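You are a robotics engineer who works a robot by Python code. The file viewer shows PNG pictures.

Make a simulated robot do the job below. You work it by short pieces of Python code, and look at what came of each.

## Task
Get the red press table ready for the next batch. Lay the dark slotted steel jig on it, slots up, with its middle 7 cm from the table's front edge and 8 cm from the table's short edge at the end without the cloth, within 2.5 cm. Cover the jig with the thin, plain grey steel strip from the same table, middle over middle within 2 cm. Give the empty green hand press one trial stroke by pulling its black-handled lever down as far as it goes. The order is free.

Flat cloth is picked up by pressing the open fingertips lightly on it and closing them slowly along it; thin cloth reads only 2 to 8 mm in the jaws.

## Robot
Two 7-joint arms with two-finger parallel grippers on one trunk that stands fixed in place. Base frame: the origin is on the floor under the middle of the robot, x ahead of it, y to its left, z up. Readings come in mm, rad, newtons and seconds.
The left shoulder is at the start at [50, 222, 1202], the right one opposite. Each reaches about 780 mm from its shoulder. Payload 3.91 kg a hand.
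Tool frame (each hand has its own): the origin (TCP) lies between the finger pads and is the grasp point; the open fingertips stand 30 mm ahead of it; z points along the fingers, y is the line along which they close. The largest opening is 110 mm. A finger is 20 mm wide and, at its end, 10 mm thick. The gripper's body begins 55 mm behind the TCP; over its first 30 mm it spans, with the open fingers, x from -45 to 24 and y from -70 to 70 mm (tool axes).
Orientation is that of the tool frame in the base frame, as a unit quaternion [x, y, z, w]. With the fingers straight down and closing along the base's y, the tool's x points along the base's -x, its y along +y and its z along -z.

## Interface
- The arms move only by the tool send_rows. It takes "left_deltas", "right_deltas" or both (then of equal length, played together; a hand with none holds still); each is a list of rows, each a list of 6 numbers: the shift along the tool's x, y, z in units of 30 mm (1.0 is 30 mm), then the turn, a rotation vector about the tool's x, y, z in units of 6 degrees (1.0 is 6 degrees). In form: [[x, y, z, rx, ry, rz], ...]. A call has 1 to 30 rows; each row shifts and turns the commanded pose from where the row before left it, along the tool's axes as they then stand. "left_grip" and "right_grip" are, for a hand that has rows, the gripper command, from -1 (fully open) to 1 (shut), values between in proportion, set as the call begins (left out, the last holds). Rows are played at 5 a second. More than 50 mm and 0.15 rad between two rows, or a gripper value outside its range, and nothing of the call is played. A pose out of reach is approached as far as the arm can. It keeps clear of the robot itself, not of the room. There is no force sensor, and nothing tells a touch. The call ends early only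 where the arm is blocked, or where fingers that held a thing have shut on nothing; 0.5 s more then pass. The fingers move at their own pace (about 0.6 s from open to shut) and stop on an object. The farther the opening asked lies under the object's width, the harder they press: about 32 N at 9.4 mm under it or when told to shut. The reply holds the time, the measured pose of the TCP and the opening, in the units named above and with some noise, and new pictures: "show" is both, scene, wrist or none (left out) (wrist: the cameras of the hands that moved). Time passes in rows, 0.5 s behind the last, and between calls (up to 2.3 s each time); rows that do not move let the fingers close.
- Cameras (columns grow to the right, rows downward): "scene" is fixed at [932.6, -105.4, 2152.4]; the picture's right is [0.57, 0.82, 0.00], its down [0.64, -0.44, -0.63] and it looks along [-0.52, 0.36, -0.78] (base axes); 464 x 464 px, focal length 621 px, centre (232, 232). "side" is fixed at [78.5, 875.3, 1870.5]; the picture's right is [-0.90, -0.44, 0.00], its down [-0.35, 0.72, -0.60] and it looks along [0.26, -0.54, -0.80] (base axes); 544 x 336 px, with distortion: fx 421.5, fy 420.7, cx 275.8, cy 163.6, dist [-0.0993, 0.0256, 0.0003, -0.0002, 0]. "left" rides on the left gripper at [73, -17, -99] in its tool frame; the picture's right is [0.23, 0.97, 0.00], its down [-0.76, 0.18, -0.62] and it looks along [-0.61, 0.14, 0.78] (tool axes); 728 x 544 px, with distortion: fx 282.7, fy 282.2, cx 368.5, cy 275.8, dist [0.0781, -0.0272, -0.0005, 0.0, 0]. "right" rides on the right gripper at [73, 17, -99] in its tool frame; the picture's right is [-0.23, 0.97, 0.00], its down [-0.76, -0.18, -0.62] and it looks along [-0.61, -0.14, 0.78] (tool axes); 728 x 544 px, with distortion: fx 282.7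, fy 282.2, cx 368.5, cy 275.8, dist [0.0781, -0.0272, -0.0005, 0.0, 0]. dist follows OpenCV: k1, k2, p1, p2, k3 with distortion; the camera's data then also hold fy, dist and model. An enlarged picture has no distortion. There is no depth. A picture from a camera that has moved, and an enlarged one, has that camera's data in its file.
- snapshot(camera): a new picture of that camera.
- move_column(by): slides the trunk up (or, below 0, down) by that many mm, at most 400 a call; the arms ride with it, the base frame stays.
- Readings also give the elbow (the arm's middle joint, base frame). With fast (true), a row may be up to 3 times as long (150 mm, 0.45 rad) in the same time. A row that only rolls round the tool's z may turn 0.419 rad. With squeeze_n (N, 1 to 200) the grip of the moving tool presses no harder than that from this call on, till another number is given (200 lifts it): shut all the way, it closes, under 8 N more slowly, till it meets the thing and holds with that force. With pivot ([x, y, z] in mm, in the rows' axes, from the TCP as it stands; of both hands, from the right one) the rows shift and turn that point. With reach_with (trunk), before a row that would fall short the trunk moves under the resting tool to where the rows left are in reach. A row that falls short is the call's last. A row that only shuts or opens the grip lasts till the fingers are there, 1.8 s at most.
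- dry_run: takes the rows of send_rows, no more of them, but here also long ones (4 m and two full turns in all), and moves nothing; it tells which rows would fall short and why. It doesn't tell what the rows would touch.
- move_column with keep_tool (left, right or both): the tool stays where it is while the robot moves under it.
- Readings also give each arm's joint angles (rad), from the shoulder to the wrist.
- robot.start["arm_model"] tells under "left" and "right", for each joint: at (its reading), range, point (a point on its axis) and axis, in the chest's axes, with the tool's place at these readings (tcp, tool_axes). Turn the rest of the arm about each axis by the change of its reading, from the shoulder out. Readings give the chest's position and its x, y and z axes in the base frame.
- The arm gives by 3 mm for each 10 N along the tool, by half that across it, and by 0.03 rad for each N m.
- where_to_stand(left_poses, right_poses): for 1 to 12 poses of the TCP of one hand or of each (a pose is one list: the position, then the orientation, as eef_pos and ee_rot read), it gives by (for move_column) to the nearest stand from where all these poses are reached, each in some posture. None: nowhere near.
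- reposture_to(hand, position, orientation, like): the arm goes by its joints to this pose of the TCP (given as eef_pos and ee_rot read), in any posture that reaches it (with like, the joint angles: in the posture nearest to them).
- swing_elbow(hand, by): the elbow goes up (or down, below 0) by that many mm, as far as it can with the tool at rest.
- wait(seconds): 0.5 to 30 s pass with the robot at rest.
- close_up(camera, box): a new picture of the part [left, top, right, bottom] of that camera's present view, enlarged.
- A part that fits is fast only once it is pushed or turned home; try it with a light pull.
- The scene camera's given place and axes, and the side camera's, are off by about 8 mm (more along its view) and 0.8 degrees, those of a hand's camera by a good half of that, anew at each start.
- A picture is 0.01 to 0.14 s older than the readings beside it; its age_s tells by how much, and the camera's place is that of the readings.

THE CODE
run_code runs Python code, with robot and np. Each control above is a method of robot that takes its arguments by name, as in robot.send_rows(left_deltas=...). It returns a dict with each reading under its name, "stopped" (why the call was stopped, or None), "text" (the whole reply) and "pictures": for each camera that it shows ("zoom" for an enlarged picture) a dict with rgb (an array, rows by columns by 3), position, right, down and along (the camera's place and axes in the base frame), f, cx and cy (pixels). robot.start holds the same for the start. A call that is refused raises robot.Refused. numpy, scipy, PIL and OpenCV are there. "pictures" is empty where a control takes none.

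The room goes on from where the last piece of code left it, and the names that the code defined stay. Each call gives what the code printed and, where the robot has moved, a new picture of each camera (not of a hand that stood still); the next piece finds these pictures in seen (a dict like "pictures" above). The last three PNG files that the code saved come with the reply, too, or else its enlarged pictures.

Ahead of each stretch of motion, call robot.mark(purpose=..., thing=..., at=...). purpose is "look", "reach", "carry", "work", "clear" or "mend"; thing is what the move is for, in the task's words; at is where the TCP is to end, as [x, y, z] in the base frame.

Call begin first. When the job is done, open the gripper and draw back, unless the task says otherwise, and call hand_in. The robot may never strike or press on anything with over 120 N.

Request:
begin()

```text
The code runs in /workdir/runs/start0.
t: 0.0
left_eef_pos: [276.4, 292.4, 1397.4]
left_ee_rot: [0.0, 1.0, 0.0, 0.001]
left_width: 109.9
left_joint angles: [0.098, 2.512, 0.532, 1.517, -0.527, 2.011, -2.71]
left_elbow: [41.5, 388.7, 1450.6]
right_eef_pos: [278.8, 22.4, 1364.4]
right_ee_rot: [0.001, 1.0, 0.003, -0.001]
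right_width: 110.0
right_joint angles: [2.37, 0.098, -1.288, 1.325, -0.801, 2.011, -1.609]
right_elbow: [254.1, -233.3, 1422.1]
trunk travel left (down, up): [-444.0, 38.0]
chest position: [0.6, 0.6, 1203.2]
chest axes: [[1.0, 0.0, 0.0], [0.0, 1.0, 0.0], [0.0, 0.0, 1.0]]
at 0 s; pictures: scene, right, left, side
```

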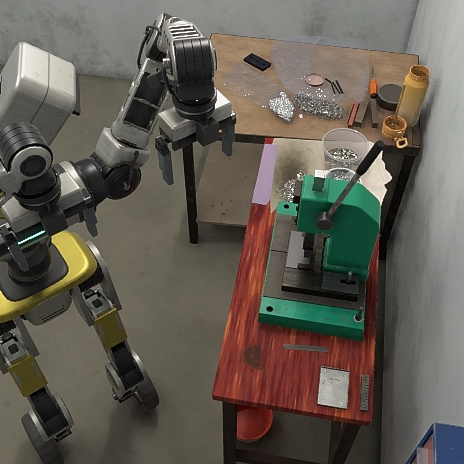

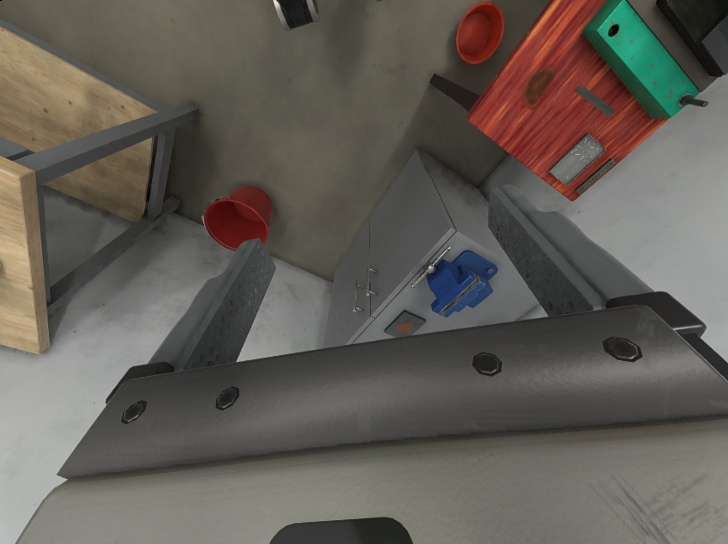

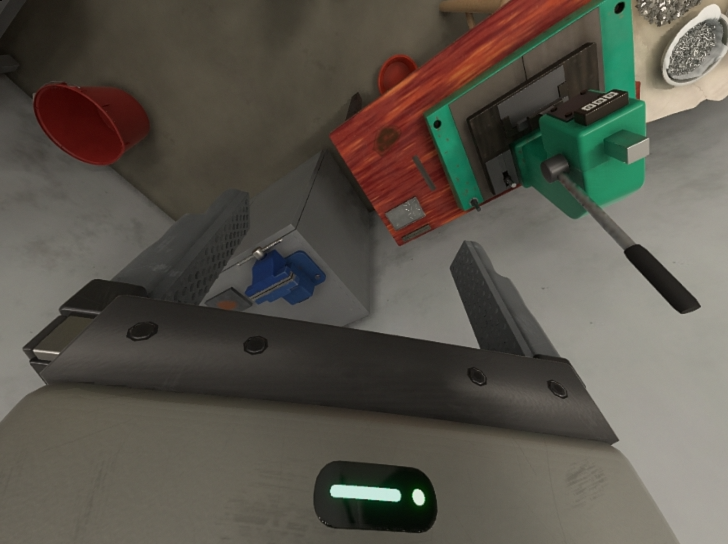

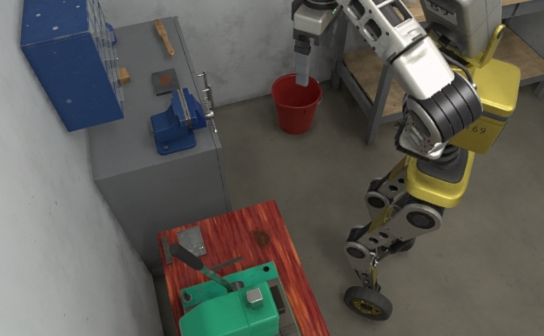

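```python
import json
from PIL import Image
print(robot.start.keys())
print(json.dumps(robot.start['arm_model'], default=lambda o: np.array(o).tolist()))
for k,p in robot.start['pictures'].items():
    print(k,{a:(b if a!='rgb' else b.shape) for a,b in p.items()})
z1=robot.close_up(camera='scene',box=[200,300,400,440])['pictures']
z2=robot.close_up(camera='scene',box=[250,120,410,340])['pictures']
z3=robot.close_up(camera='side',box=[140,180,340,336])['pictures']
for z in (z1,z2,z3):
    for k,p in z.items():
        print(k,{a:(b if a!='rgb' else b.shape) for a,b in p.items()})
```

```text
dict_keys(['stopped', 'text', 't', 'left_eef_pos', 'left_ee_rot', 'left_width', 'left_joint angles', 'left_elbow', 'right_eef_pos', 'right_ee_rot', 'right_width', 'right_joint angles', 'right_elbow', 'trunk travel left (down, up)', 'chest position', 'chest axes', 'pictures', 'arm_model'])
{"left": {"at": [0.09809, 2.51188, 0.53233, 1.51599, -0.52691, 2.00992, -2.71119], "range": [[-1.15192, 2.96706], [-0.40143, 2.56563], [-2.56563, 2.56563], [0.03491, 2.51327], [-2.86234, 2.86234], [-2.00713, 2.00713], [-3.00197, 3.00197]], "point": [[50.0, 157.8, 0.0], [50.0, 222.2, 0.0], [42.9, 274.8, 71.8], [43.0, 389.3, 247.0], [116.4, 366.7, 301.9], [277.5, 292.8, 385.1], [277.5, 292.8, 330.1]], "axis": [[0.0, -1.0, 0.0], [0.9952, 0.0, 0.0979], [0.0791, -0.5889, -0.8044], [0.5548, 0.6964, -0.4552], [-0.8226, 0.3774, -0.4253], [0.417, 0.9089, -0.0002], [-0.0001, 0.0002, 1.0]], "slides": [false, false, false, false, false, false, false], "tcp": [277.5, 292.8, 195.1], "tool_axes": [[-1.0, -0.0003, -0.0001], [-0.0003, 1.0, -0.0002], [0.0001, -0.0002, -1.0]]}, "right": {"at": [2.36946, 0.09687, -1.28735, 1.32505, -0.80146, 2.00992, -1.60989], "range": [[-1.15192, 2.96706], [-0.40143, 2.56563], [-2.56563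, 2.56563], [0.03491, 2.51327], [-2.86234, 2.86234], [-2.00713, 2.00713], [-3.00197, 3.00197]], "point": [[50.0, -157.8, 0.0], [50.0, -222.2, 0.0], [112.0, -230.9, 63.7], [253.9, -231.9, 217.5], [271.5, -155.2, 269.4], [278.8, 21.7, 353.1], [278.8, 21.9, 298.1]], "axis": [[0.0, -1.0, 0.0], [0.7165, 0.0, -0.6976], [0.6943, -0.0967, 0.7131], [-0.7068, -0.2784, 0.6504], [0.0374, 0.9033, 0.4273], [-0.9992, 0.0408, 0.0013], [-0.0013, 0.0024, -1.0]], "slides": [false, false, false, false, false, false, false], "tcp": [278.6, 22.2, 163.1], "tool_axes": [[-1.0, 0.0017, 0.0013], [0.0017, 1.0, 0.0024], [-0.0013, 0.0024, -1.0]]}}
scene {'position': array([ 932.6, -105.4, 2152.4]), 'right': array([0.5662, 0.8242, 0.    ]), 'down': array([ 0.64  , -0.4396, -0.6302]), 'along': array([-0.5195,  0.3568, -0.7764]), 'f': 620.8, 'cx': 232.0, 'cy': 232.0, 'age_s': 0.071, 'rgb': (464, 464, 3)}
right {'position': array([ 205.8,   40.3, 1463.8]), 'right': array([0.2279, 0.9737, 0.0021]), 'down': array([ 0.7621, -0.1797,  0.622 ]), 'along': array([ 0.6061, -0.1401, -0.783 ]), 'f': 282.7, 'cx': 368.5, 'cy': 275.8, 'fy': 282.2, 'dist': array([ 0.0781, -0.0272, -0.0005,  0.    ,  0.    ]), 'model': 'radial', 'age_s': 0.024, 'rgb': (544, 728, 3)}
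left {'position': array([ 205. ,  275. , 1496.4]), 'right': array([-0.2268,  0.974 , -0.0026]), 'down': array([0.7609, 0.1788, 0.6237]), 'along': array([ 0.6079,  0.1395, -0.7817]), 'f': 282.7, 'cx': 368.5, 'cy': 275.8, 'fy': 282.2, 'dist': array([ 0.0781, -0.0272, -0.0005,  0.    ,  0.    ]), 'model': 'radial', 'age_s': 0.032, 'rgb': (544, 728, 3)}
side {'position': array([  78.5,  875.3, 1870.5]), 'right': array([-0.8992, -0.4376,  0.    ]), 'down': array([-0.3491,  0.7174, -0.6029]), 'along': array([ 0.2638, -0.5421, -0.7978]), 'f': 421.5, 'cx': 275.8, 'cy': 163.6, 'fy': 420.7, 'dist': array([-0.0993,  0.0256,  0.0003, -0.0002,  0.    ]), 'model': 'radial', 'age_s': 0.073, 'rgb': (336, 544, 3)}
zoom {'position': array([ 932.6, -105.4, 2152.4]), 'right': array([0.5662, 0.8242, 0.    ]), 'down': array([ 0.64  , -0.4396, -0.6302]), 'along': array([-0.5195,  0.3568, -0.7764]), 'f': 1440.3, 'cx': 74.2, 'cy': -74.2, 'age_s': 0.071, 'rgb': (464, 464, 3)}
zoom {'position': array([ 932.6, -105.4, 2152.4]), 'right': array([0.5662, 0.8242, 0.    ]), 'down': array([ 0.64  , -0.4396, -0.6302]), 'along': array([-0.5195,  0.3568, -0.7764]), 'f': 1309.3, 'cx': 25.3, 'cy': 236.2, 'age_s': 0.071, 'rgb': (464, 464, 3)}
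zoom {'position': array([  78.5,  875.3, 1870.5]), 'right': array([-0.8992, -0.4376,  0.    ]), 'down': array([-0.3491,  0.7174, -0.6029]), 'along': array([ 0.2638, -0.5421, -0.7978]), 'f': 872.2, 'cx': 348.5, 'cy': -34.2, 'age_s': 0.073, 'rgb': (333, 544, 3)}
at 0 s; pictures: 002_zoom.png, 003_zoom.png, 004_zoom.png
```

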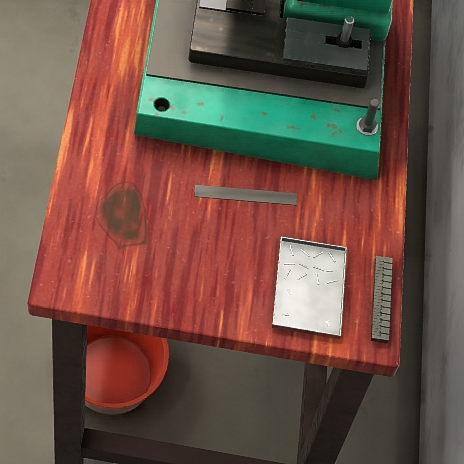

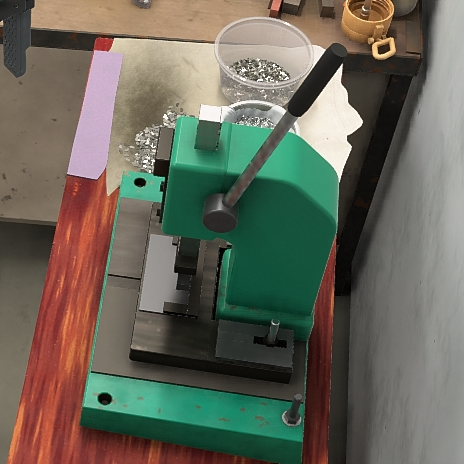

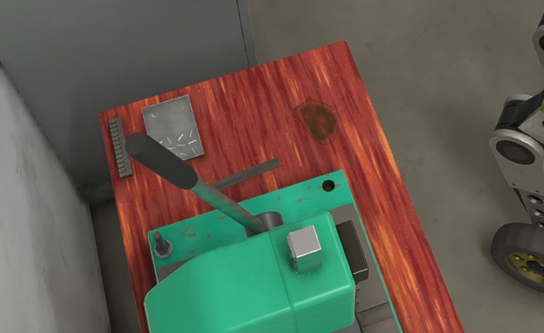

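```python
import cv2
from scipy.spatial.transform import Rotation as Rot
from scipy.optimize import least_squares
np.set_printoptions(precision=3,suppress=True,linewidth=160)
def ray(p,uv):
    uv=np.array(uv,float)
    fx=p['f'];fy=p.get('fy',fx)
    if 'dist' in p and p['dist'] is not None:
        K=np.array([[fx,0,p['cx']],[0,fy,p['cy']],[0,0,1]])
        xy=cv2.undistortPointsIter(uv.reshape(1,1,2),K,np.array(p['dist'],float),None,None,(cv2.TERM_CRITERIA_COUNT|cv2.TERM_CRITERIA_EPS,50,1e-9)).ravel()
    else:
        xy=np.array([(uv[0]-p['cx'])/fx,(uv[1]-p['cy'])/fy])
    d=np.array(p['right'])*xy[0]+np.array(p['down'])*xy[1]+np.array(p['along'])
    return np.array(p['position'],float),d/np.linalg.norm(d)
def proj(p,X):
    X=np.array(X,float)-p['position']
    c=np.array([X@p['right'],X@p['down'],X@p['along']])
    x,y=c[0]/c[2],c[1]/c[2]
    if 'dist' in p and p['dist'] is not None:
        k1,k2,p1,p2,k3=p['dist'];r2=x*x+y*y
        s=1+k1*r2+k2*r2*r2+k3*r2**3
        x,y=x*s+2*p1*x*y+p2*(r2+2*x*x),y*s+p1*(r2+2*y*y)+2*p2*x*y
    return np.array([p['cx']+p['f']*x,p['cy']+p.get('fy',p['f'])*y])
def tri(obs):
    A=np.zeros((3,3));b=np.zeros(3);R=[ray(p,uv) for p,uv in obs]
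    for o,d in R:
        M=np.eye(3)-np.outer(d,d);A+=M;b+=M@o
    X=np.linalg.solve(A,b)
    return X,[round(float(np.linalg.norm(np.cross(X-o,d))),1) for o,d in R]
def onz(p,uv,z):
    o,d=ray(p,uv);return o+d*(z-o[2])/d[2]
def zoom(cam,box):
    return robot.close_up(camera=cam,box=box)['pictures']['zoom']
def save(p,name,s=2,pts=None):
    im=p['rgb'] if isinstance(p,dict) else p
    im=cv2.resize(np.ascontiguousarray(im),None,fx=s,fy=s,interpolation=cv2.INTER_CUBIC)
    if pts is not None:
        for q in pts:
            cv2.drawMarker(im,(int(round(q[0]*s)),int(round(q[1]*s))),(0,255,255),cv2.MARKER_CROSS,8,1)
    Image.fromarray(im).save(name)
S0=robot.start['pictures']
ZS1,ZS2,ZD1=z1['zoom'],z2['zoom'],z3['zoom']
ZR1=zoom('right',[450,10,720,212])
ZL1=zoom('left',[310,100,510,250])
ZS3=zoom('scene',[275,325,385,435])
save(ZR1,'a.png',1.5);save(ZL1,'b.png',1.5);save(ZS3,'c.png',2)
for p in (ZR1,ZL1,ZS3): print({a:(b if a!='rgb' else b.shape) for a,b in p.items()})
```

```text
{'position': array([ 205.8,   40.3, 1463.8]), 'right': array([0.228, 0.974, 0.002]), 'down': array([ 0.762, -0.18 ,  0.622]), 'along': array([ 0.606, -0.14 , -0.783]), 'f': 784.0, 'cx': -213.1, 'cy': 709.9, 'age_s': 0.024, 'rgb': (543, 728, 3)}
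{'position': array([ 205. ,  275. , 1496.4]), 'right': array([-0.227,  0.974, -0.003]), 'down': array([0.761, 0.179, 0.624]), 'along': array([ 0.608,  0.14 , -0.782]), 'f': 1043.5, 'cx': 214.9, 'cy': 634.4, 'age_s': 0.032, 'rgb': (543, 728, 3)}
{'position': array([ 932.6, -105.4, 2152.4]), 'right': array([0.566, 0.824, 0.   ]), 'down': array([ 0.64, -0.44, -0.63]), 'along': array([-0.519,  0.357, -0.776]), 'f': 2618.7, 'cx': -181.4, 'cy': -392.3, 'age_s': 0.071, 'rgb': (464, 464, 3)}
at 0 s; pictures: a.png, b.png, c.png
```

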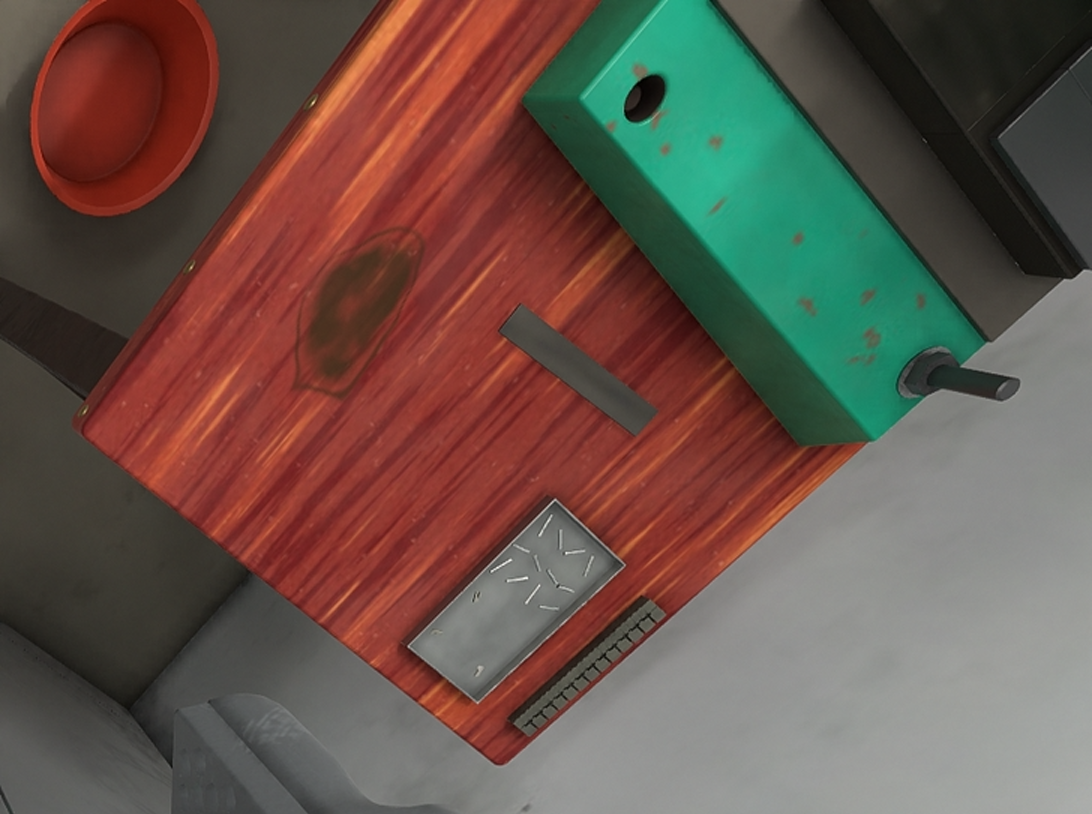

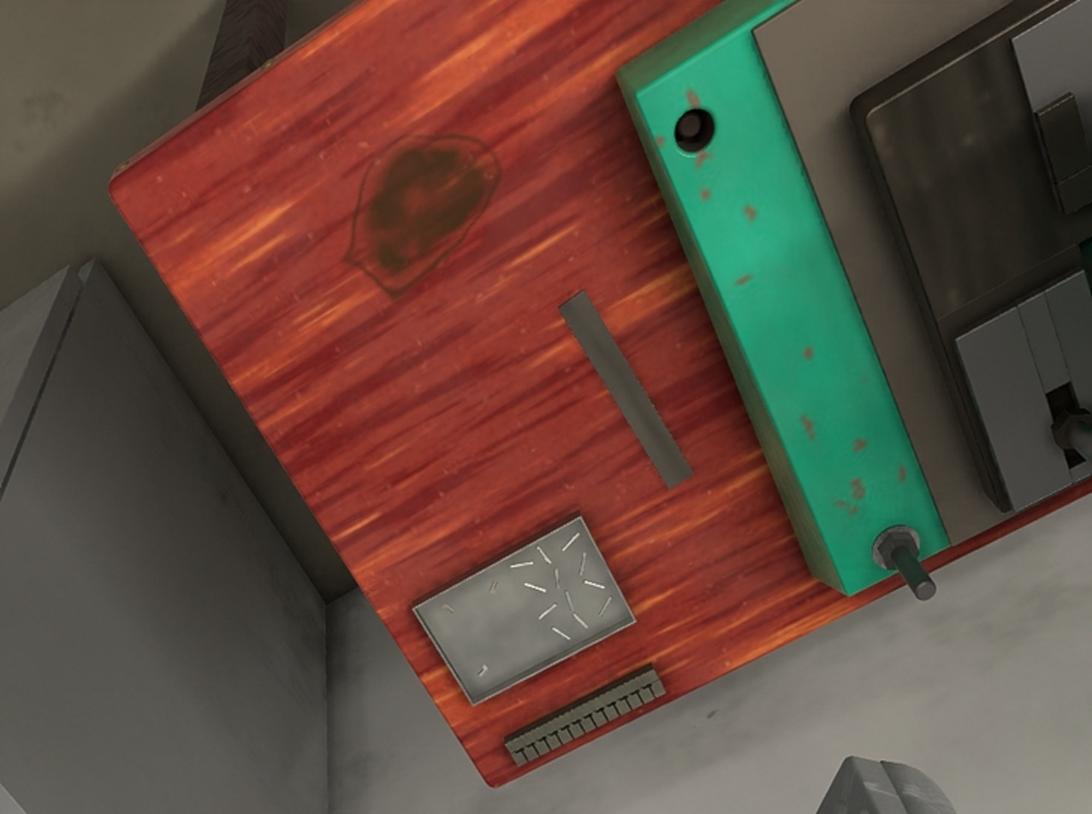

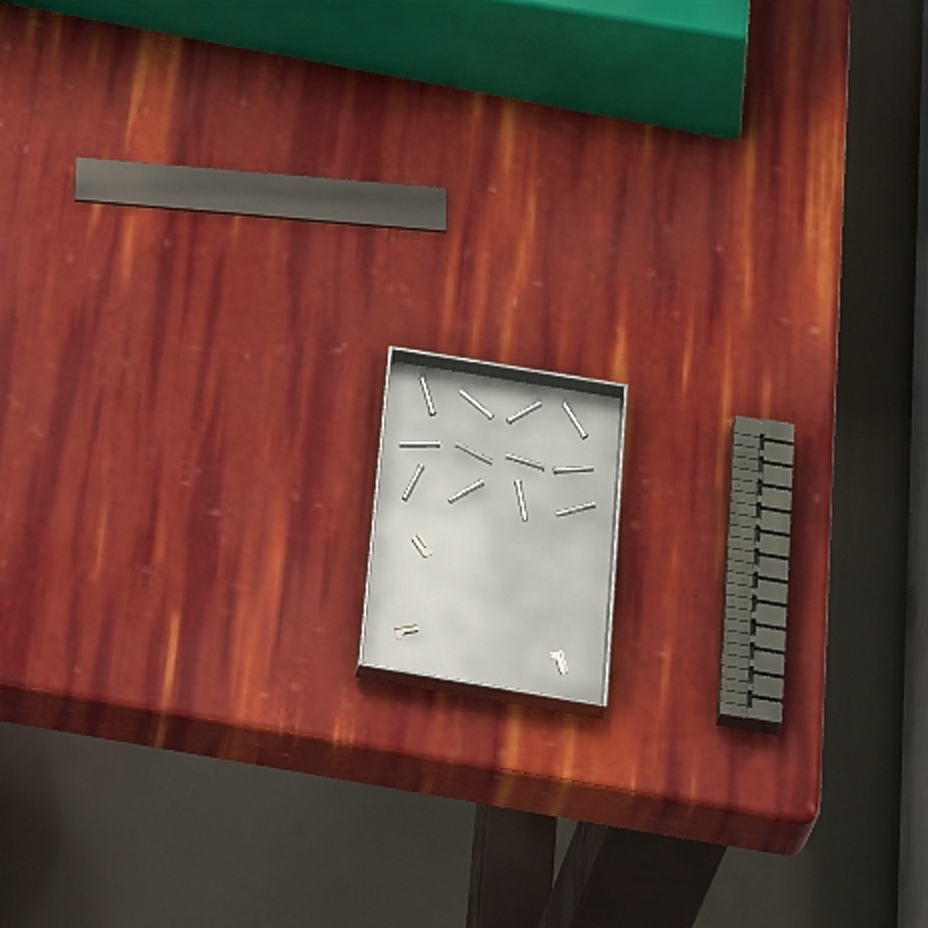

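```python
def R_(u,v):return ('right',ZR1,(u/1.5,v/1.5))
def L_(u,v):return ('left',ZL1,(u/1.5,v/1.5))
def S3(u,v):return ('scene',ZS3,(u/2,v/2))
def S1(u,v):return ('scene',ZS1,(u,v))
def D1(u,v):return ('side',ZD1,(u,v))
OBS={
'strip_fp':[S3(76,158),R_(521,304),L_(584,290),D1(280,166)],
'strip_fe':[S3(75,200),R_(499,330),L_(559,306),D1(277,158)],
'strip_bp':[S3(446,188),R_(659,411),L_(694,474)],
'strip_be':[S3(446,230),R_(637,436),L_(670,489)],
'tray_fp':[S3(390,347),R_(555,499),L_(582,517),D1(204,154)],
'tray_bp':[S3(628,385),R_(624,565),L_(636,621)],
'tray_be':[S3(606,705),R_(477,702),L_(474,705),D1(143,108)],
'tray_fe':[S3(360,665),R_(408,646),L_(414,608),D1(188,95)],
'jig_fp':[S3(735,416),R_(648,598),L_(655,669)],
'jig_bp':[S3(795,423),R_(666,614),L_(666,692)],
'jig_be':[S3(781,723),R_(530,737),L_(519,766)],
'jig_fe':[S3(719,714),R_(512,722),L_(506,744)],
'tab_fe':[S1(27,306),R_(78,430),L_(108,188),D1(346,41)],
'tab_be':[S3(820,815),R_(501,767),L_(492,788),D1(99,112)],
'hole':[S1(161.5,104),R_(645,98),L_(694,130),D1(328,185)],
'bolt':[S1(374,102),R_(1008,389),L_(925,590)],
}
for k,o in OBS.items():
    print(k,*tri([(p,uv) for _,p,uv in o]))
ZL2=zoom('left',[500,90,728,330])
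ZS4=zoom('scene',[290,130,400,240])
ZD2=zoom('side',[150,225,290,325])
save(ZL2,'a.png',1.5);save(ZS4,'b.png',2);save(ZD2,'c.png',2)
```

```text
strip_fp [378.053 448.441 740.781] [11.9, 4.4, 11.5, 14.6]
strip_fe [388.055 439.803 739.722] [11.2, 4.6, 11.5, 14.1]
strip_bp [443.71  518.356 761.692] [2.9, 6.3, 6.3]
strip_be [453.964 510.077 761.015] [2.7, 6.3, 6.1]
tray_fp [480.646 482.609 747.202] [9.9, 4.4, 12.0, 13.1]
tray_bp [523.137 518.692 763.811] [3.7, 6.3, 6.9]
tray_be [597.481 461.335 746.282] [7.4, 5.2, 12.0, 11.8]
tray_fe [550.015 413.818 745.862] [8.8, 5.0, 11.2, 13.1]
jig_fp [547.474 538.582 761.75 ] [3.6, 6.5, 7.0]
jig_bp [559.044 549.951 762.901] [4.4, 6.5, 7.8]
jig_be [622.82  488.527 760.015] [3.2, 6.8, 7.2]
jig_fe [610.993 476.96  758.751] [2.9, 6.8, 6.8]
tab_fe [387.229 223.51  734.729] [12.1, 5.4, 7.6, 13.0]
tab_be [653.641 491.118 736.764] [7.5, 5.1, 13.4, 12.9]
hole [296.63 461.06 786.59] [12.8, 4.0, 11.5, 14.4]
bolt [440.266 610.661 852.744] [5.8, 5.9, 8.0]
at 0 s; pictures: a.png, b.png, c.png
```

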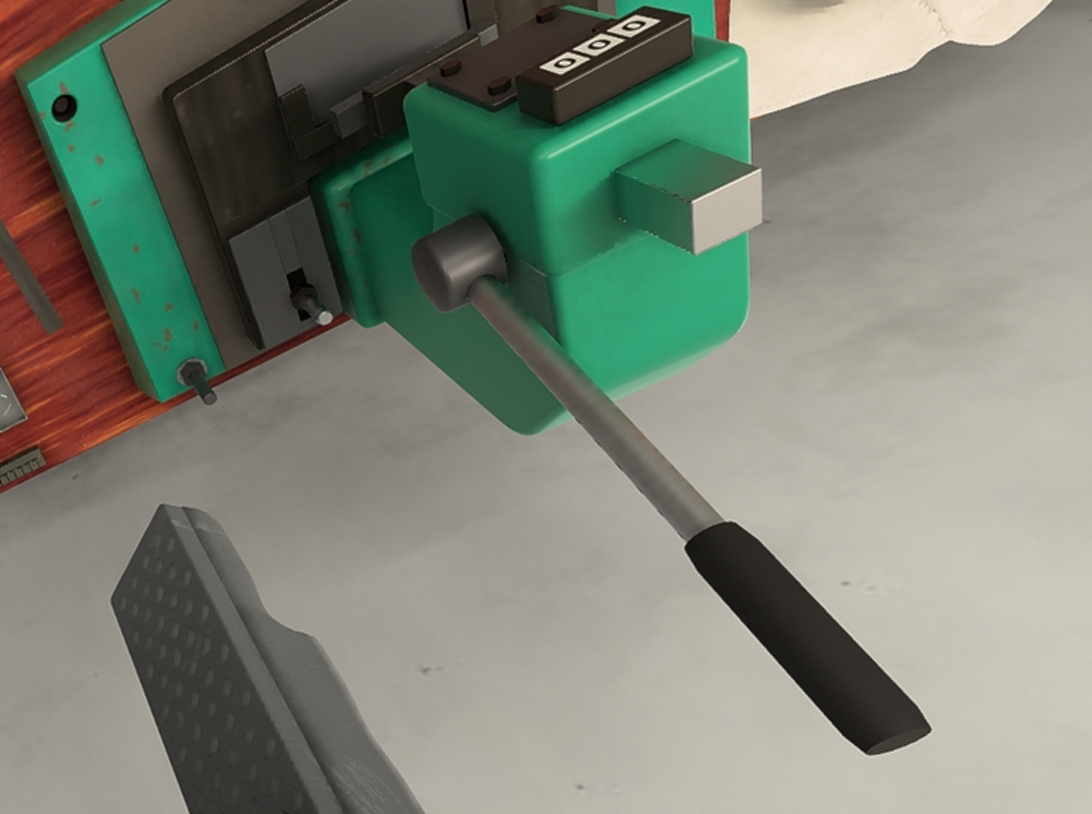

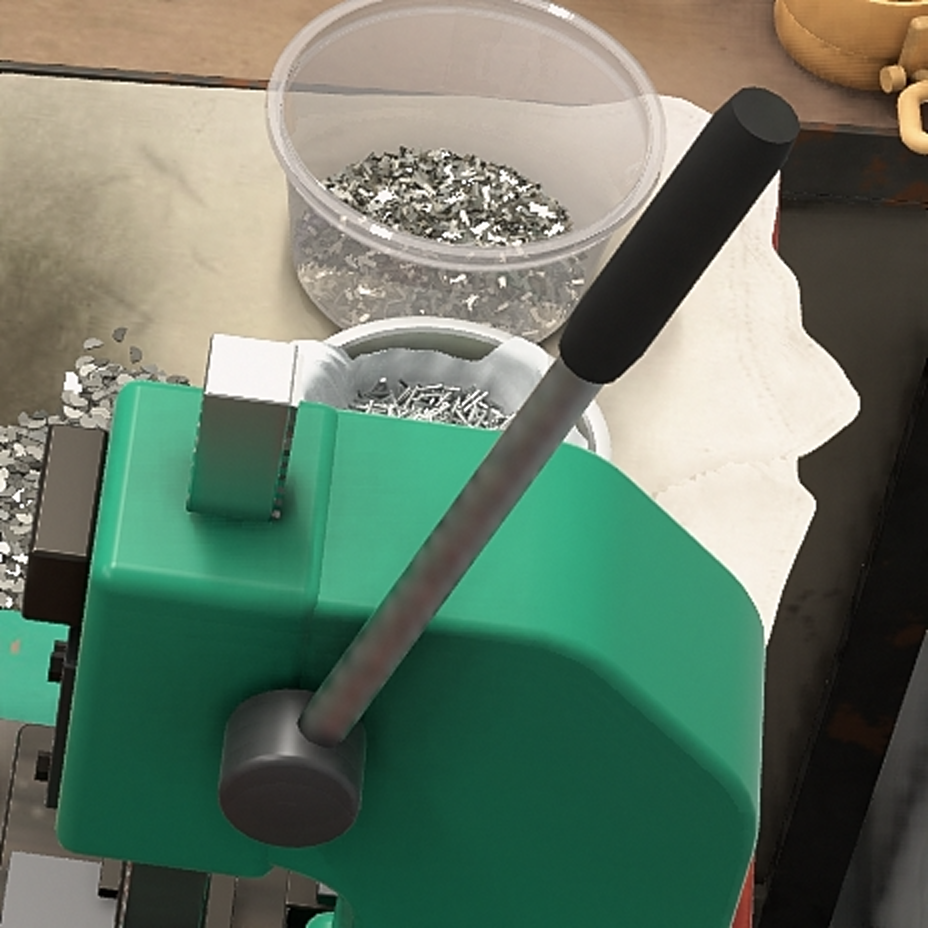

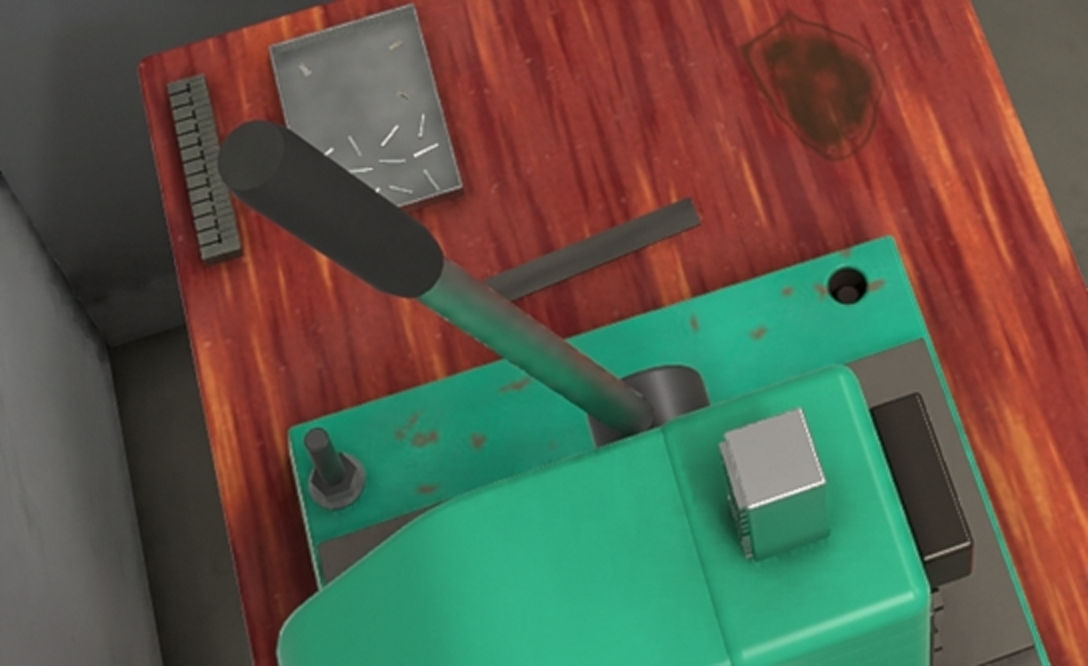

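```python
ZS5=zoom('scene',[145,100,245,200])
ZD3=zoom('side',[260,20,360,100])
ZS6=zoom('scene',[0,180,120,300])
st=robot.start
def pose(r,h): return np.array(r[h+'_eef_pos'],float),Rot.from_quat(r[h+'_ee_rot']).as_matrix()
tips={}
for h in('left','right'):
    P,Rm=pose(st,h)
    tips[h]=[P+Rm@np.array([x,y,30]) for x in(-10,10) for y in(-55,55)]
save(ZS5,'a.png',2,[proj(ZS5,X) for X in tips['left']])
save(ZD3,'b.png',2,[proj(ZD3,X) for X in tips['left']+tips['right']])
save(ZS6,'c.png',2,[proj(ZS6,X) for X in tips['right']])
print(tips)
for h in('left','right'):
    print([proj(S0[h],X) for X in tips[h]])
```

```text
{'left': [array([ 286.46,  237.4 , 1367.42]), array([ 286.46,  347.4 , 1367.42]), array([ 266.46,  237.4 , 1367.38]), array([ 266.46,  347.4 , 1367.38])], 'right': [array([ 288.63 ,  -32.439, 1334.051]), array([ 288.85 ,   77.559, 1334.71 ]), array([ 268.63 ,  -32.399, 1334.091]), array([ 268.851,   77.599, 1334.751])]}
[array([260.435, 226.165]), array([461.54 , 266.003]), array([259.886, 188.496]), array([478.328, 235.787])]
[array([276.643, 267.869]), array([476.056, 229.464]), array([260.158, 238.166]), array([476.594, 192.469])]
at 0 s; pictures: a.png, b.png, c.png
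```

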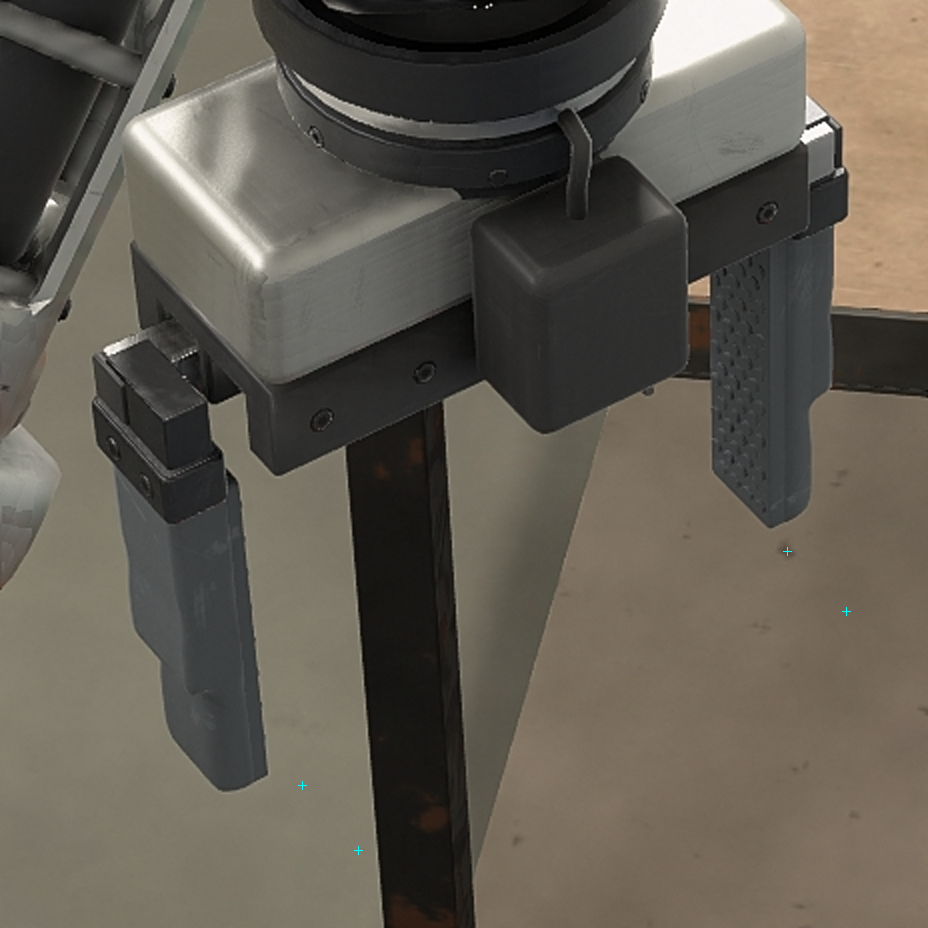

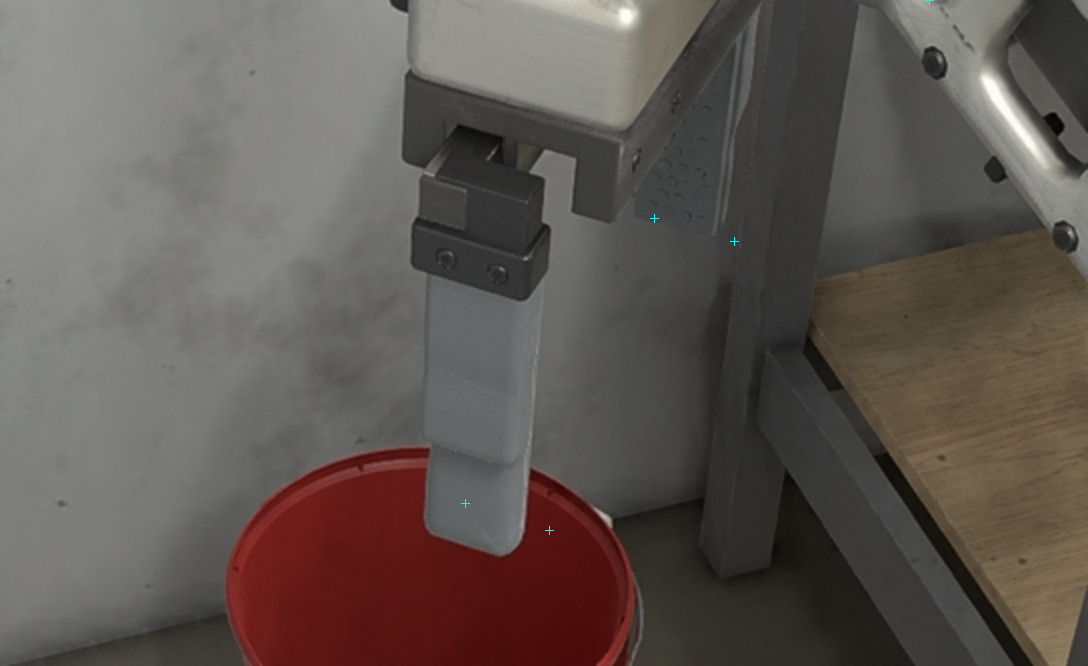

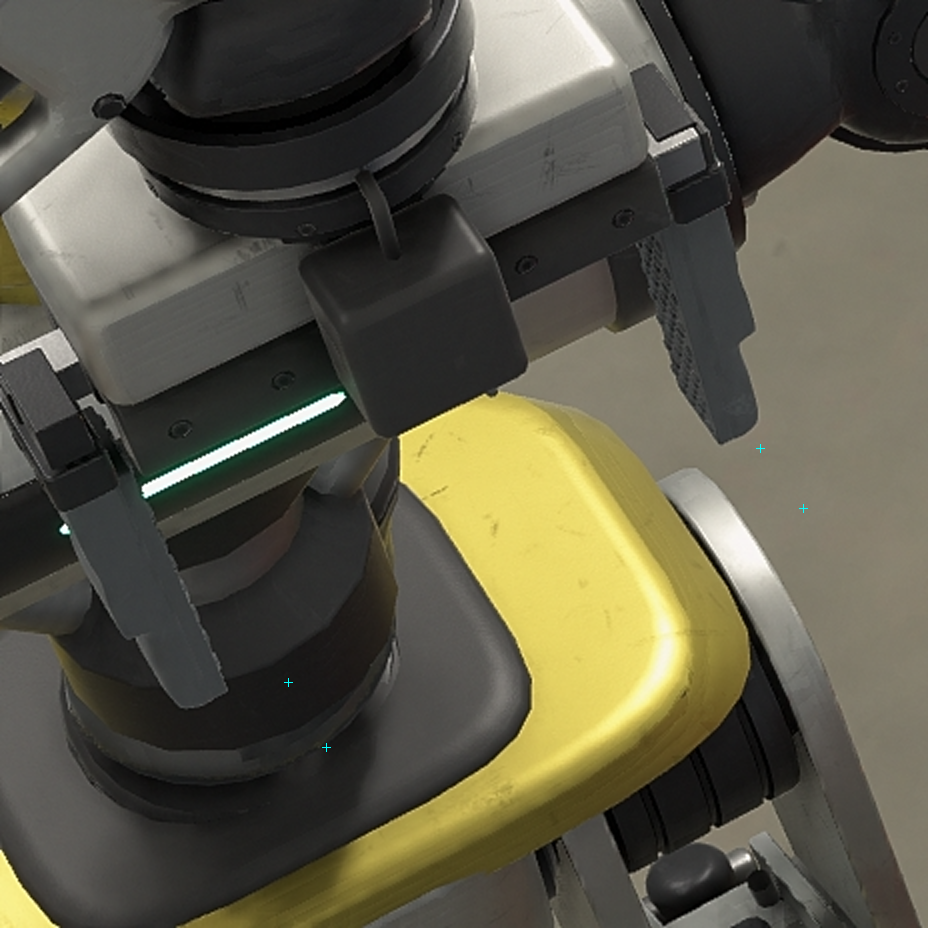

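```python
ZL3=zoom('left',[200,120,520,360])
ZR3=zoom('right',[210,120,530,360])
save(ZL3,'a.png',1.5,[proj(ZL3,X) for X in tips['left']])
save(ZR3,'b.png',1.5,[proj(ZR3,X) for X in tips['right']])
ZD4=zoom('side',[70,0,350,200])
save(ZD4,'c.png',2,[proj(ZD4,X) for X in tips['right']])
```

```text
at 0 s; pictures: a.png, b.png, c.png
```

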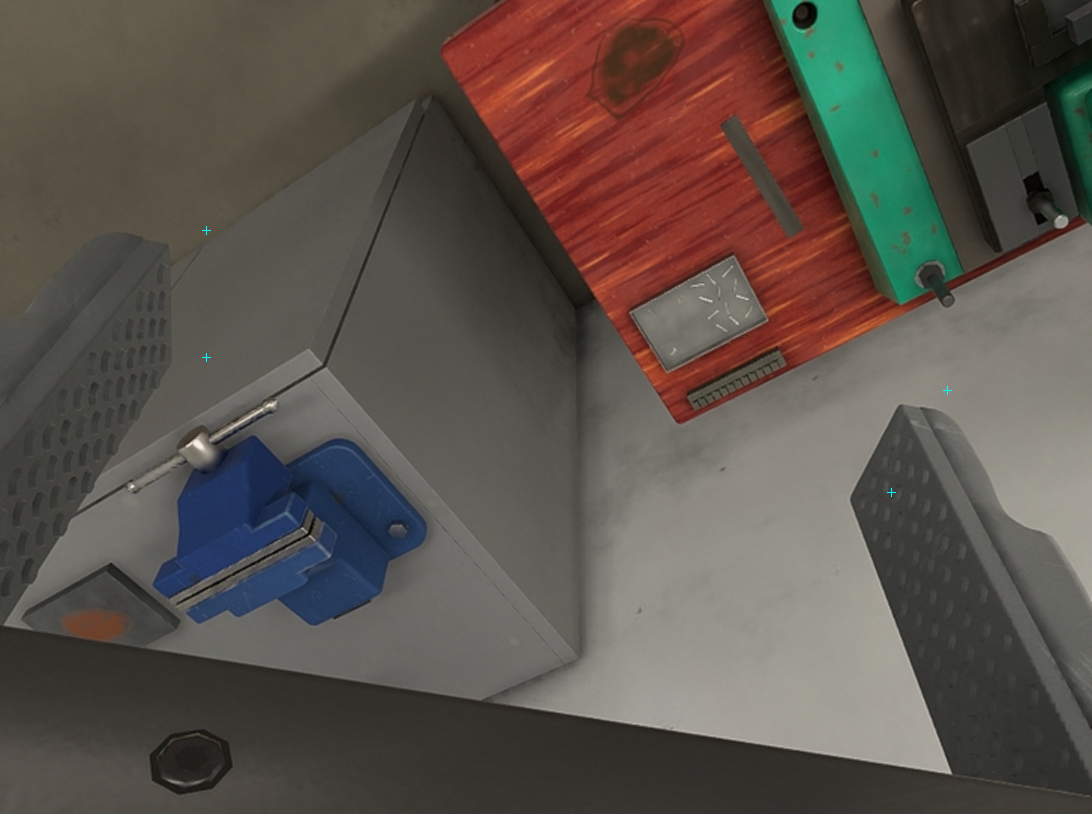

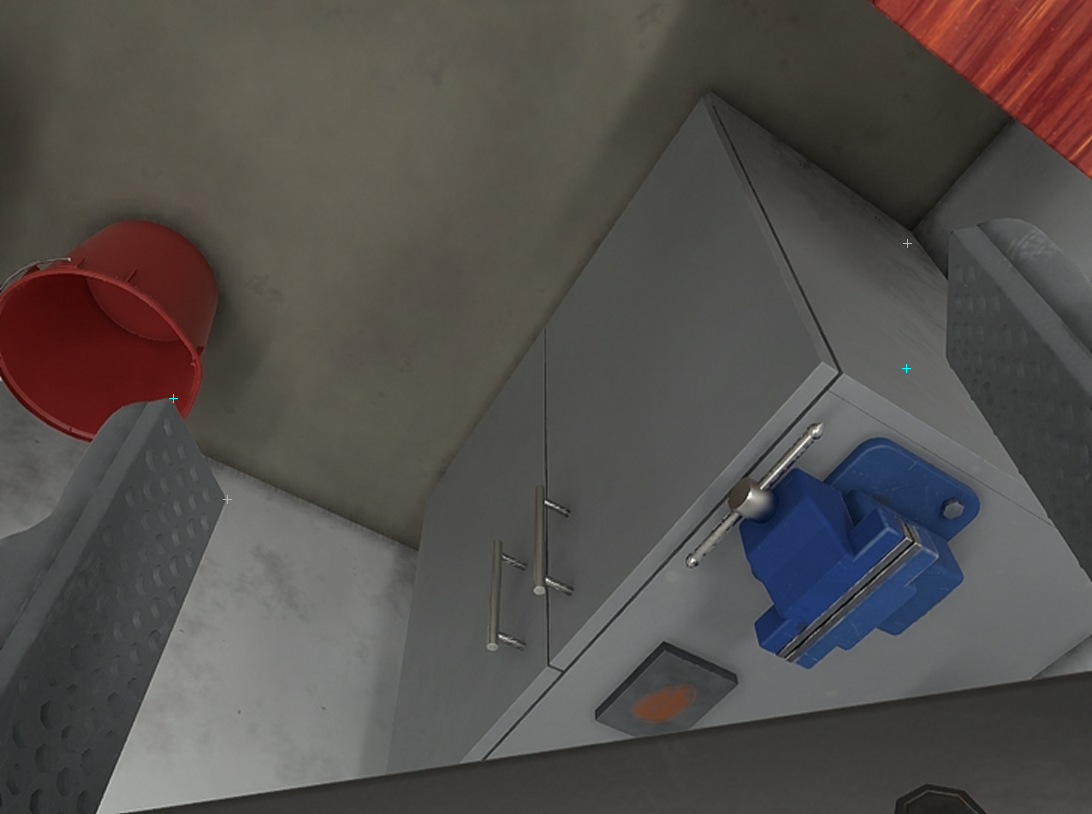

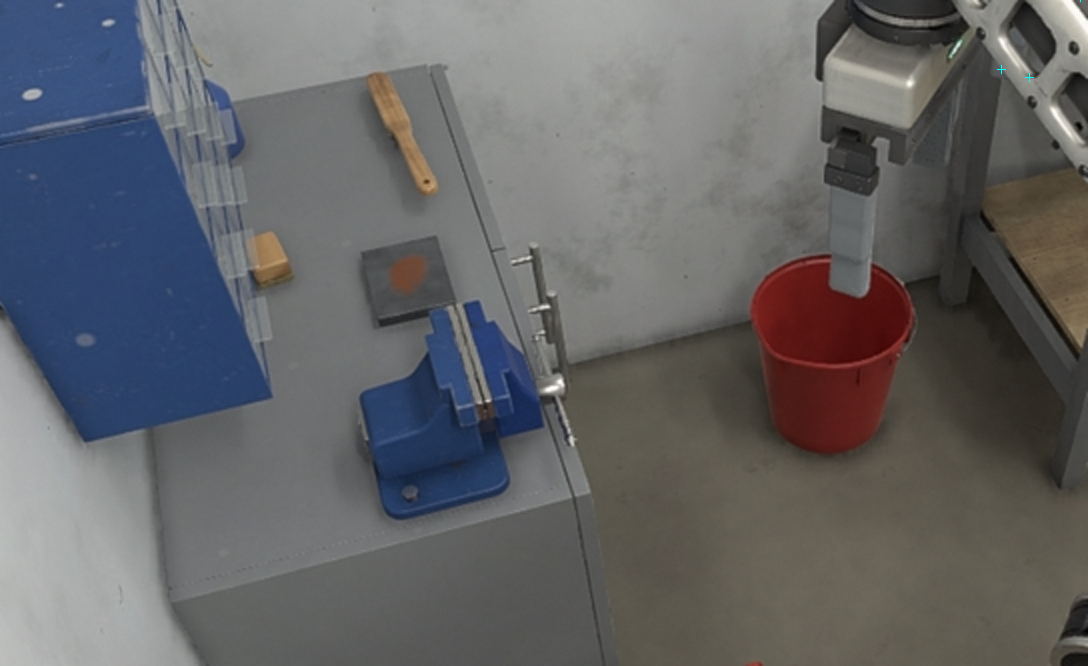

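```python
def O(cam,p,s): return lambda u,v:(cam,p,(u/s,v/s))
L2=O('left',ZL2,1.5);S4=O('scene',ZS4,2);D2=O('side',ZD2,2);S5=O('scene',ZS5,2);S6=O('scene',ZS6,2);D3=O('side',ZD3,2)
L3=O('left',ZL3,1.5);R3=O('right',ZR3,1.5);D4=O('side',ZD4,2);S2=O('scene',ZS2,1)
OBS['strip_fp'][-1]=D2(700,224);OBS['strip_fe'][-1]=D2(691,198)
OBS['tray_fp'][-1]=D2(463,189);OBS['tray_be'][-1]=D2(269,44);OBS['tray_fe'][-1]=D2(414,4)
OBS['hole'][-1]=D2(847,285);OBS['bolt'].append(D2(316,438))
OBS['jig_fp'].append(D2(239,250));OBS['jig_bp'].append(D2(203,259));OBS['jig_be'].append(D2(167,84));OBS['jig_fe'].append(D2(203,74))
OBS['tab_be'][-1]=D2(137,58)
OBS.update({
'lev_end':[L2(899,741),S4(766,116),D2(251,156)],
'hub':[S4(290,797),L2(431,276)],
'ram_fc':[S4(212,335),L2(761,167),D2(824,485)],
'ram_bc':[S4(298,345),L2(763,221),D2(750,506)],
'ram_be':[S4(294,405),L2(696,254),D2(729,431)],
'ram_fe':[S4(204,394),L2(693,201),D2(801,409)],
'vbolt':[L3(399,530),R3(955,510),D4(409,492)],
'vknob':[L3(272,405),R3(817,430),D4(571,441)],
'vknob2':[L3(131,487),R3(692,562)],
'cab':[L3(325,367),R3(839,372),D4(574,496)],
'plate':[L3(110,564),R3(664,642)],
'bolt2':[L2(324,317),S1(350,19.5)],
})
TL,TR=tips['left'],tips['right']  # order: (x-10,y-55),(x-10,y55),(x10,y-55),(x10,y55)
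KN=[(TL[1],S5(771,528)),(TL[3],S5(712,468)),(TL[0],S5(268,776)),
(TR[1],S6(721,444)),(TR[3],S6(678,384)),(TR[0],S6(228,692)),
(TL[0],D3(634,215)),(TL[2],D3(714,237)),
(TL[2],L3(169,244)),(TL[0],L3(171,360)),(TL[3],L3(902,404)),(TL[1],L3(850,498)),
(TR[2],R3(172,399)),(TR[0],R3(225,497)),(TR[3],R3(951,230)),(TR[1],R3(946,357))]
CAMS=['scene','side','left','right']
def corr(p,c):
    B=np.array([p['right'],p['down'],p['along']]).T
    B2=B@Rot.from_rotvec(c[3:]).as_matrix()
    q=dict(p);q['position']=np.array(p['position'])+B@c[:3];q['right'],q['down'],q['along']=B2.T
    return q
SAMEZ=[['strip_fp','strip_fe','strip_bp','strip_be'],['tray_fp','tray_fe','tray_bp','tray_be'],['jig_fp','jig_fe','jig_bp','jig_be'],['tab_fe','tab_be']]
def BA(verbose=True):
    global CC,PT
    names=list(OBS)
    x0=np.concatenate([np.zeros(24)]+[tri([(p,uv) for _,p,uv in OBS[n]])[0] for n in names])
    rays={}
    def camdir(p,uv):
        o,d=ray(p,uv);B=np.array([p['right'],p['down'],p['along']]);return np.linalg.solve(B.T,d)
    ob=[(i,CAMS.index(c),p,camdir(p,uv)) for i,n in enumerate(names) for c,p,uv in OBS[n]]
    kn=[(X,CAMS.index(c),p,camdir(p,uv)) for X,(c,p,uv) in KN]
    def f(x):
        C=x[:24].reshape(4,6);X=x[24:].reshape(-1,3);r=[]
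        RC=Rot.from_rotvec(C[:,3:]).as_matrix()
        def e(P,ci,p,dc,s0):
            B=np.array([p['right'],p['down'],p['along']]).T
            o=p['position']+B@C[ci,:3];d=B@RC[ci]@dc
            v=P-o;return np.cross(v,d)/np.hypot(s0,0.0008*np.linalg.norm(v))
        for i,ci,p,dc in ob: r.append(e(X[i],ci,p,dc,0.6))
        for P,ci,p,dc in kn: r.append(e(P,ci,p,dc,1.2 if ci<2 else 0.4))
        for ci in range(4):
            s=1 if ci<2 else .55
            r.append(C[ci,:3]/(np.array([5,5,9])*s));r.append(C[ci,3:]/(0.009*s))
        for g in SAMEZ:
            z=np.array([X[names.index(n),2] for n in g]);r.append((z-z.mean())/0.7)
        return np.concatenate(r)
    s=least_squares(f,x0,loss='soft_l1',x_scale=np.concatenate([np.tile([1,1,1,.001,.001,.001],4),np.ones(len(x0)-24)]))
    CC={c:s.x[6*i:6*i+6] for i,c in enumerate(CAMS)}
    PT={n:s.x[24+3*i:27+3*i] for i,n in enumerate(names)}
    if verbose:
        for c in CAMS: print(c,CC[c][:3],np.degrees(CC[c][3:]))
        for n in names: print(n,PT[n],tri([(corr(p,CC[c]),uv) for c,p,uv in OBS[n]])[1])
        print([round(float(np.linalg.norm(np.cross(X-ray(corr(p,CC[c]),uv)[0],ray(corr(p,CC[c]),uv)[1]))),1) for X,(c,p,uv) in KN])
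BA()
```

```text
scene [ 5.804  3.405 16.489] [-0.584  0.442  0.231]
side [ 1.209 -3.305 -0.856] [-0.316  0.209 -0.047]
left [ 4.358 -0.984 -2.269] [ 0.061  0.612 -0.164]
right [-2.39  -0.764  7.978] [-0.166 -0.067  0.008]
strip_fp [383.212 453.844 720.339] [0.4, 0.4, 0.0, 0.2]
strip_fe [393.177 444.734 720.287] [0.5, 0.5, 0.3, 0.4]
strip_bp [455.008 538.815 720.411] [0.1, 0.1, 0.1]
strip_be [465.559 529.918 720.417] [0.3, 0.4, 0.2]
tray_fp [487.546 488.648 727.313] [0.3, 0.6, 0.5, 0.9]
tray_bp [536.554 536.912 727.315] [0.5, 0.4, 0.1]
tray_be [606.211 466.874 727.43 ] [0.4, 0.6, 0.4, 0.8]
tray_fe [557.433 418.365 727.389] [0.4, 0.5, 0.4, 0.5]
jig_fp [561.507 557.33  726.452] [0.4, 0.6, 0.6, 0.3]
jig_bp [573.52  568.94  726.822] [0.5, 0.1, 0.3, 0.1]
jig_be [638.57  504.312 726.844] [0.2, 0.4, 0.2, 0.2]
jig_fe [626.218 492.176 726.56 ] [0.3, 0.5, 0.4, 0.3]
tab_fe [392.265 225.99  716.124] [0.8, 0.3, 1.3, 0.4]
tab_be [662.947 496.73  716.691] [1.6, 0.7, 1.1, 0.8]
hole [300.612 467.168 765.428] [0.4, 0.2, 0.2, 0.4]
bolt [451.422 634.618 815.381] [0.4, 0.1, 0.4, 0.4]
lev_end [ 346.664  683.616 1263.45 ] [0.3, 0.3, 0.2]
hub [296.973 615.593 999.996] [1.0, 1.0]
ram_fc [ 212.714  645.833 1097.598] [0.6, 0.2, 0.4]
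ram_bc [ 229.004  661.219 1098.925] [0.5, 0.3, 0.3]
ram_be [ 245.434  644.937 1099.405] [1.0, 0.3, 1.1]
ram_fe [ 228.963  629.211 1098.481] [0.5, 0.4, 0.2]
vbolt [767.904 258.676 819.468] [1.1, 0.6, 0.6]
vknob [643.477 147.298 845.685] [0.4, 0.3, 0.3]
vknob2 [746.71   39.225 850.999] [0.2, 0.2]
cab [629.564 176.443 796.071] [1.0, 0.8, 0.4]
plate [881.279   0.05  805.645] [0.4, 0.4]
bolt2 [368.276 667.234 843.867] [0.9, 0.9]
[0.7, 0.9, 1.6, 1.2, 1.1, 1.4, 0.9, 0.6, 0.4, 0.8, 0.5, 0.5, 0.9, 0.5, 0.3, 0.6]
at 0 s; pictures: none, as the robot has not moved
```

```python
ZS7=zoom('scene',[280,205,360,285])
ZL4=zoom('left',[470,50,630,170])
ZS8=zoom('scene',[278,320,334,376])
save(ZS7,'a.png',2);save(ZL4,'b.png',1.5);save(ZS8,'c.png',2)
```

```text
at 0 s; pictures: a.png, b.png, c.png
```

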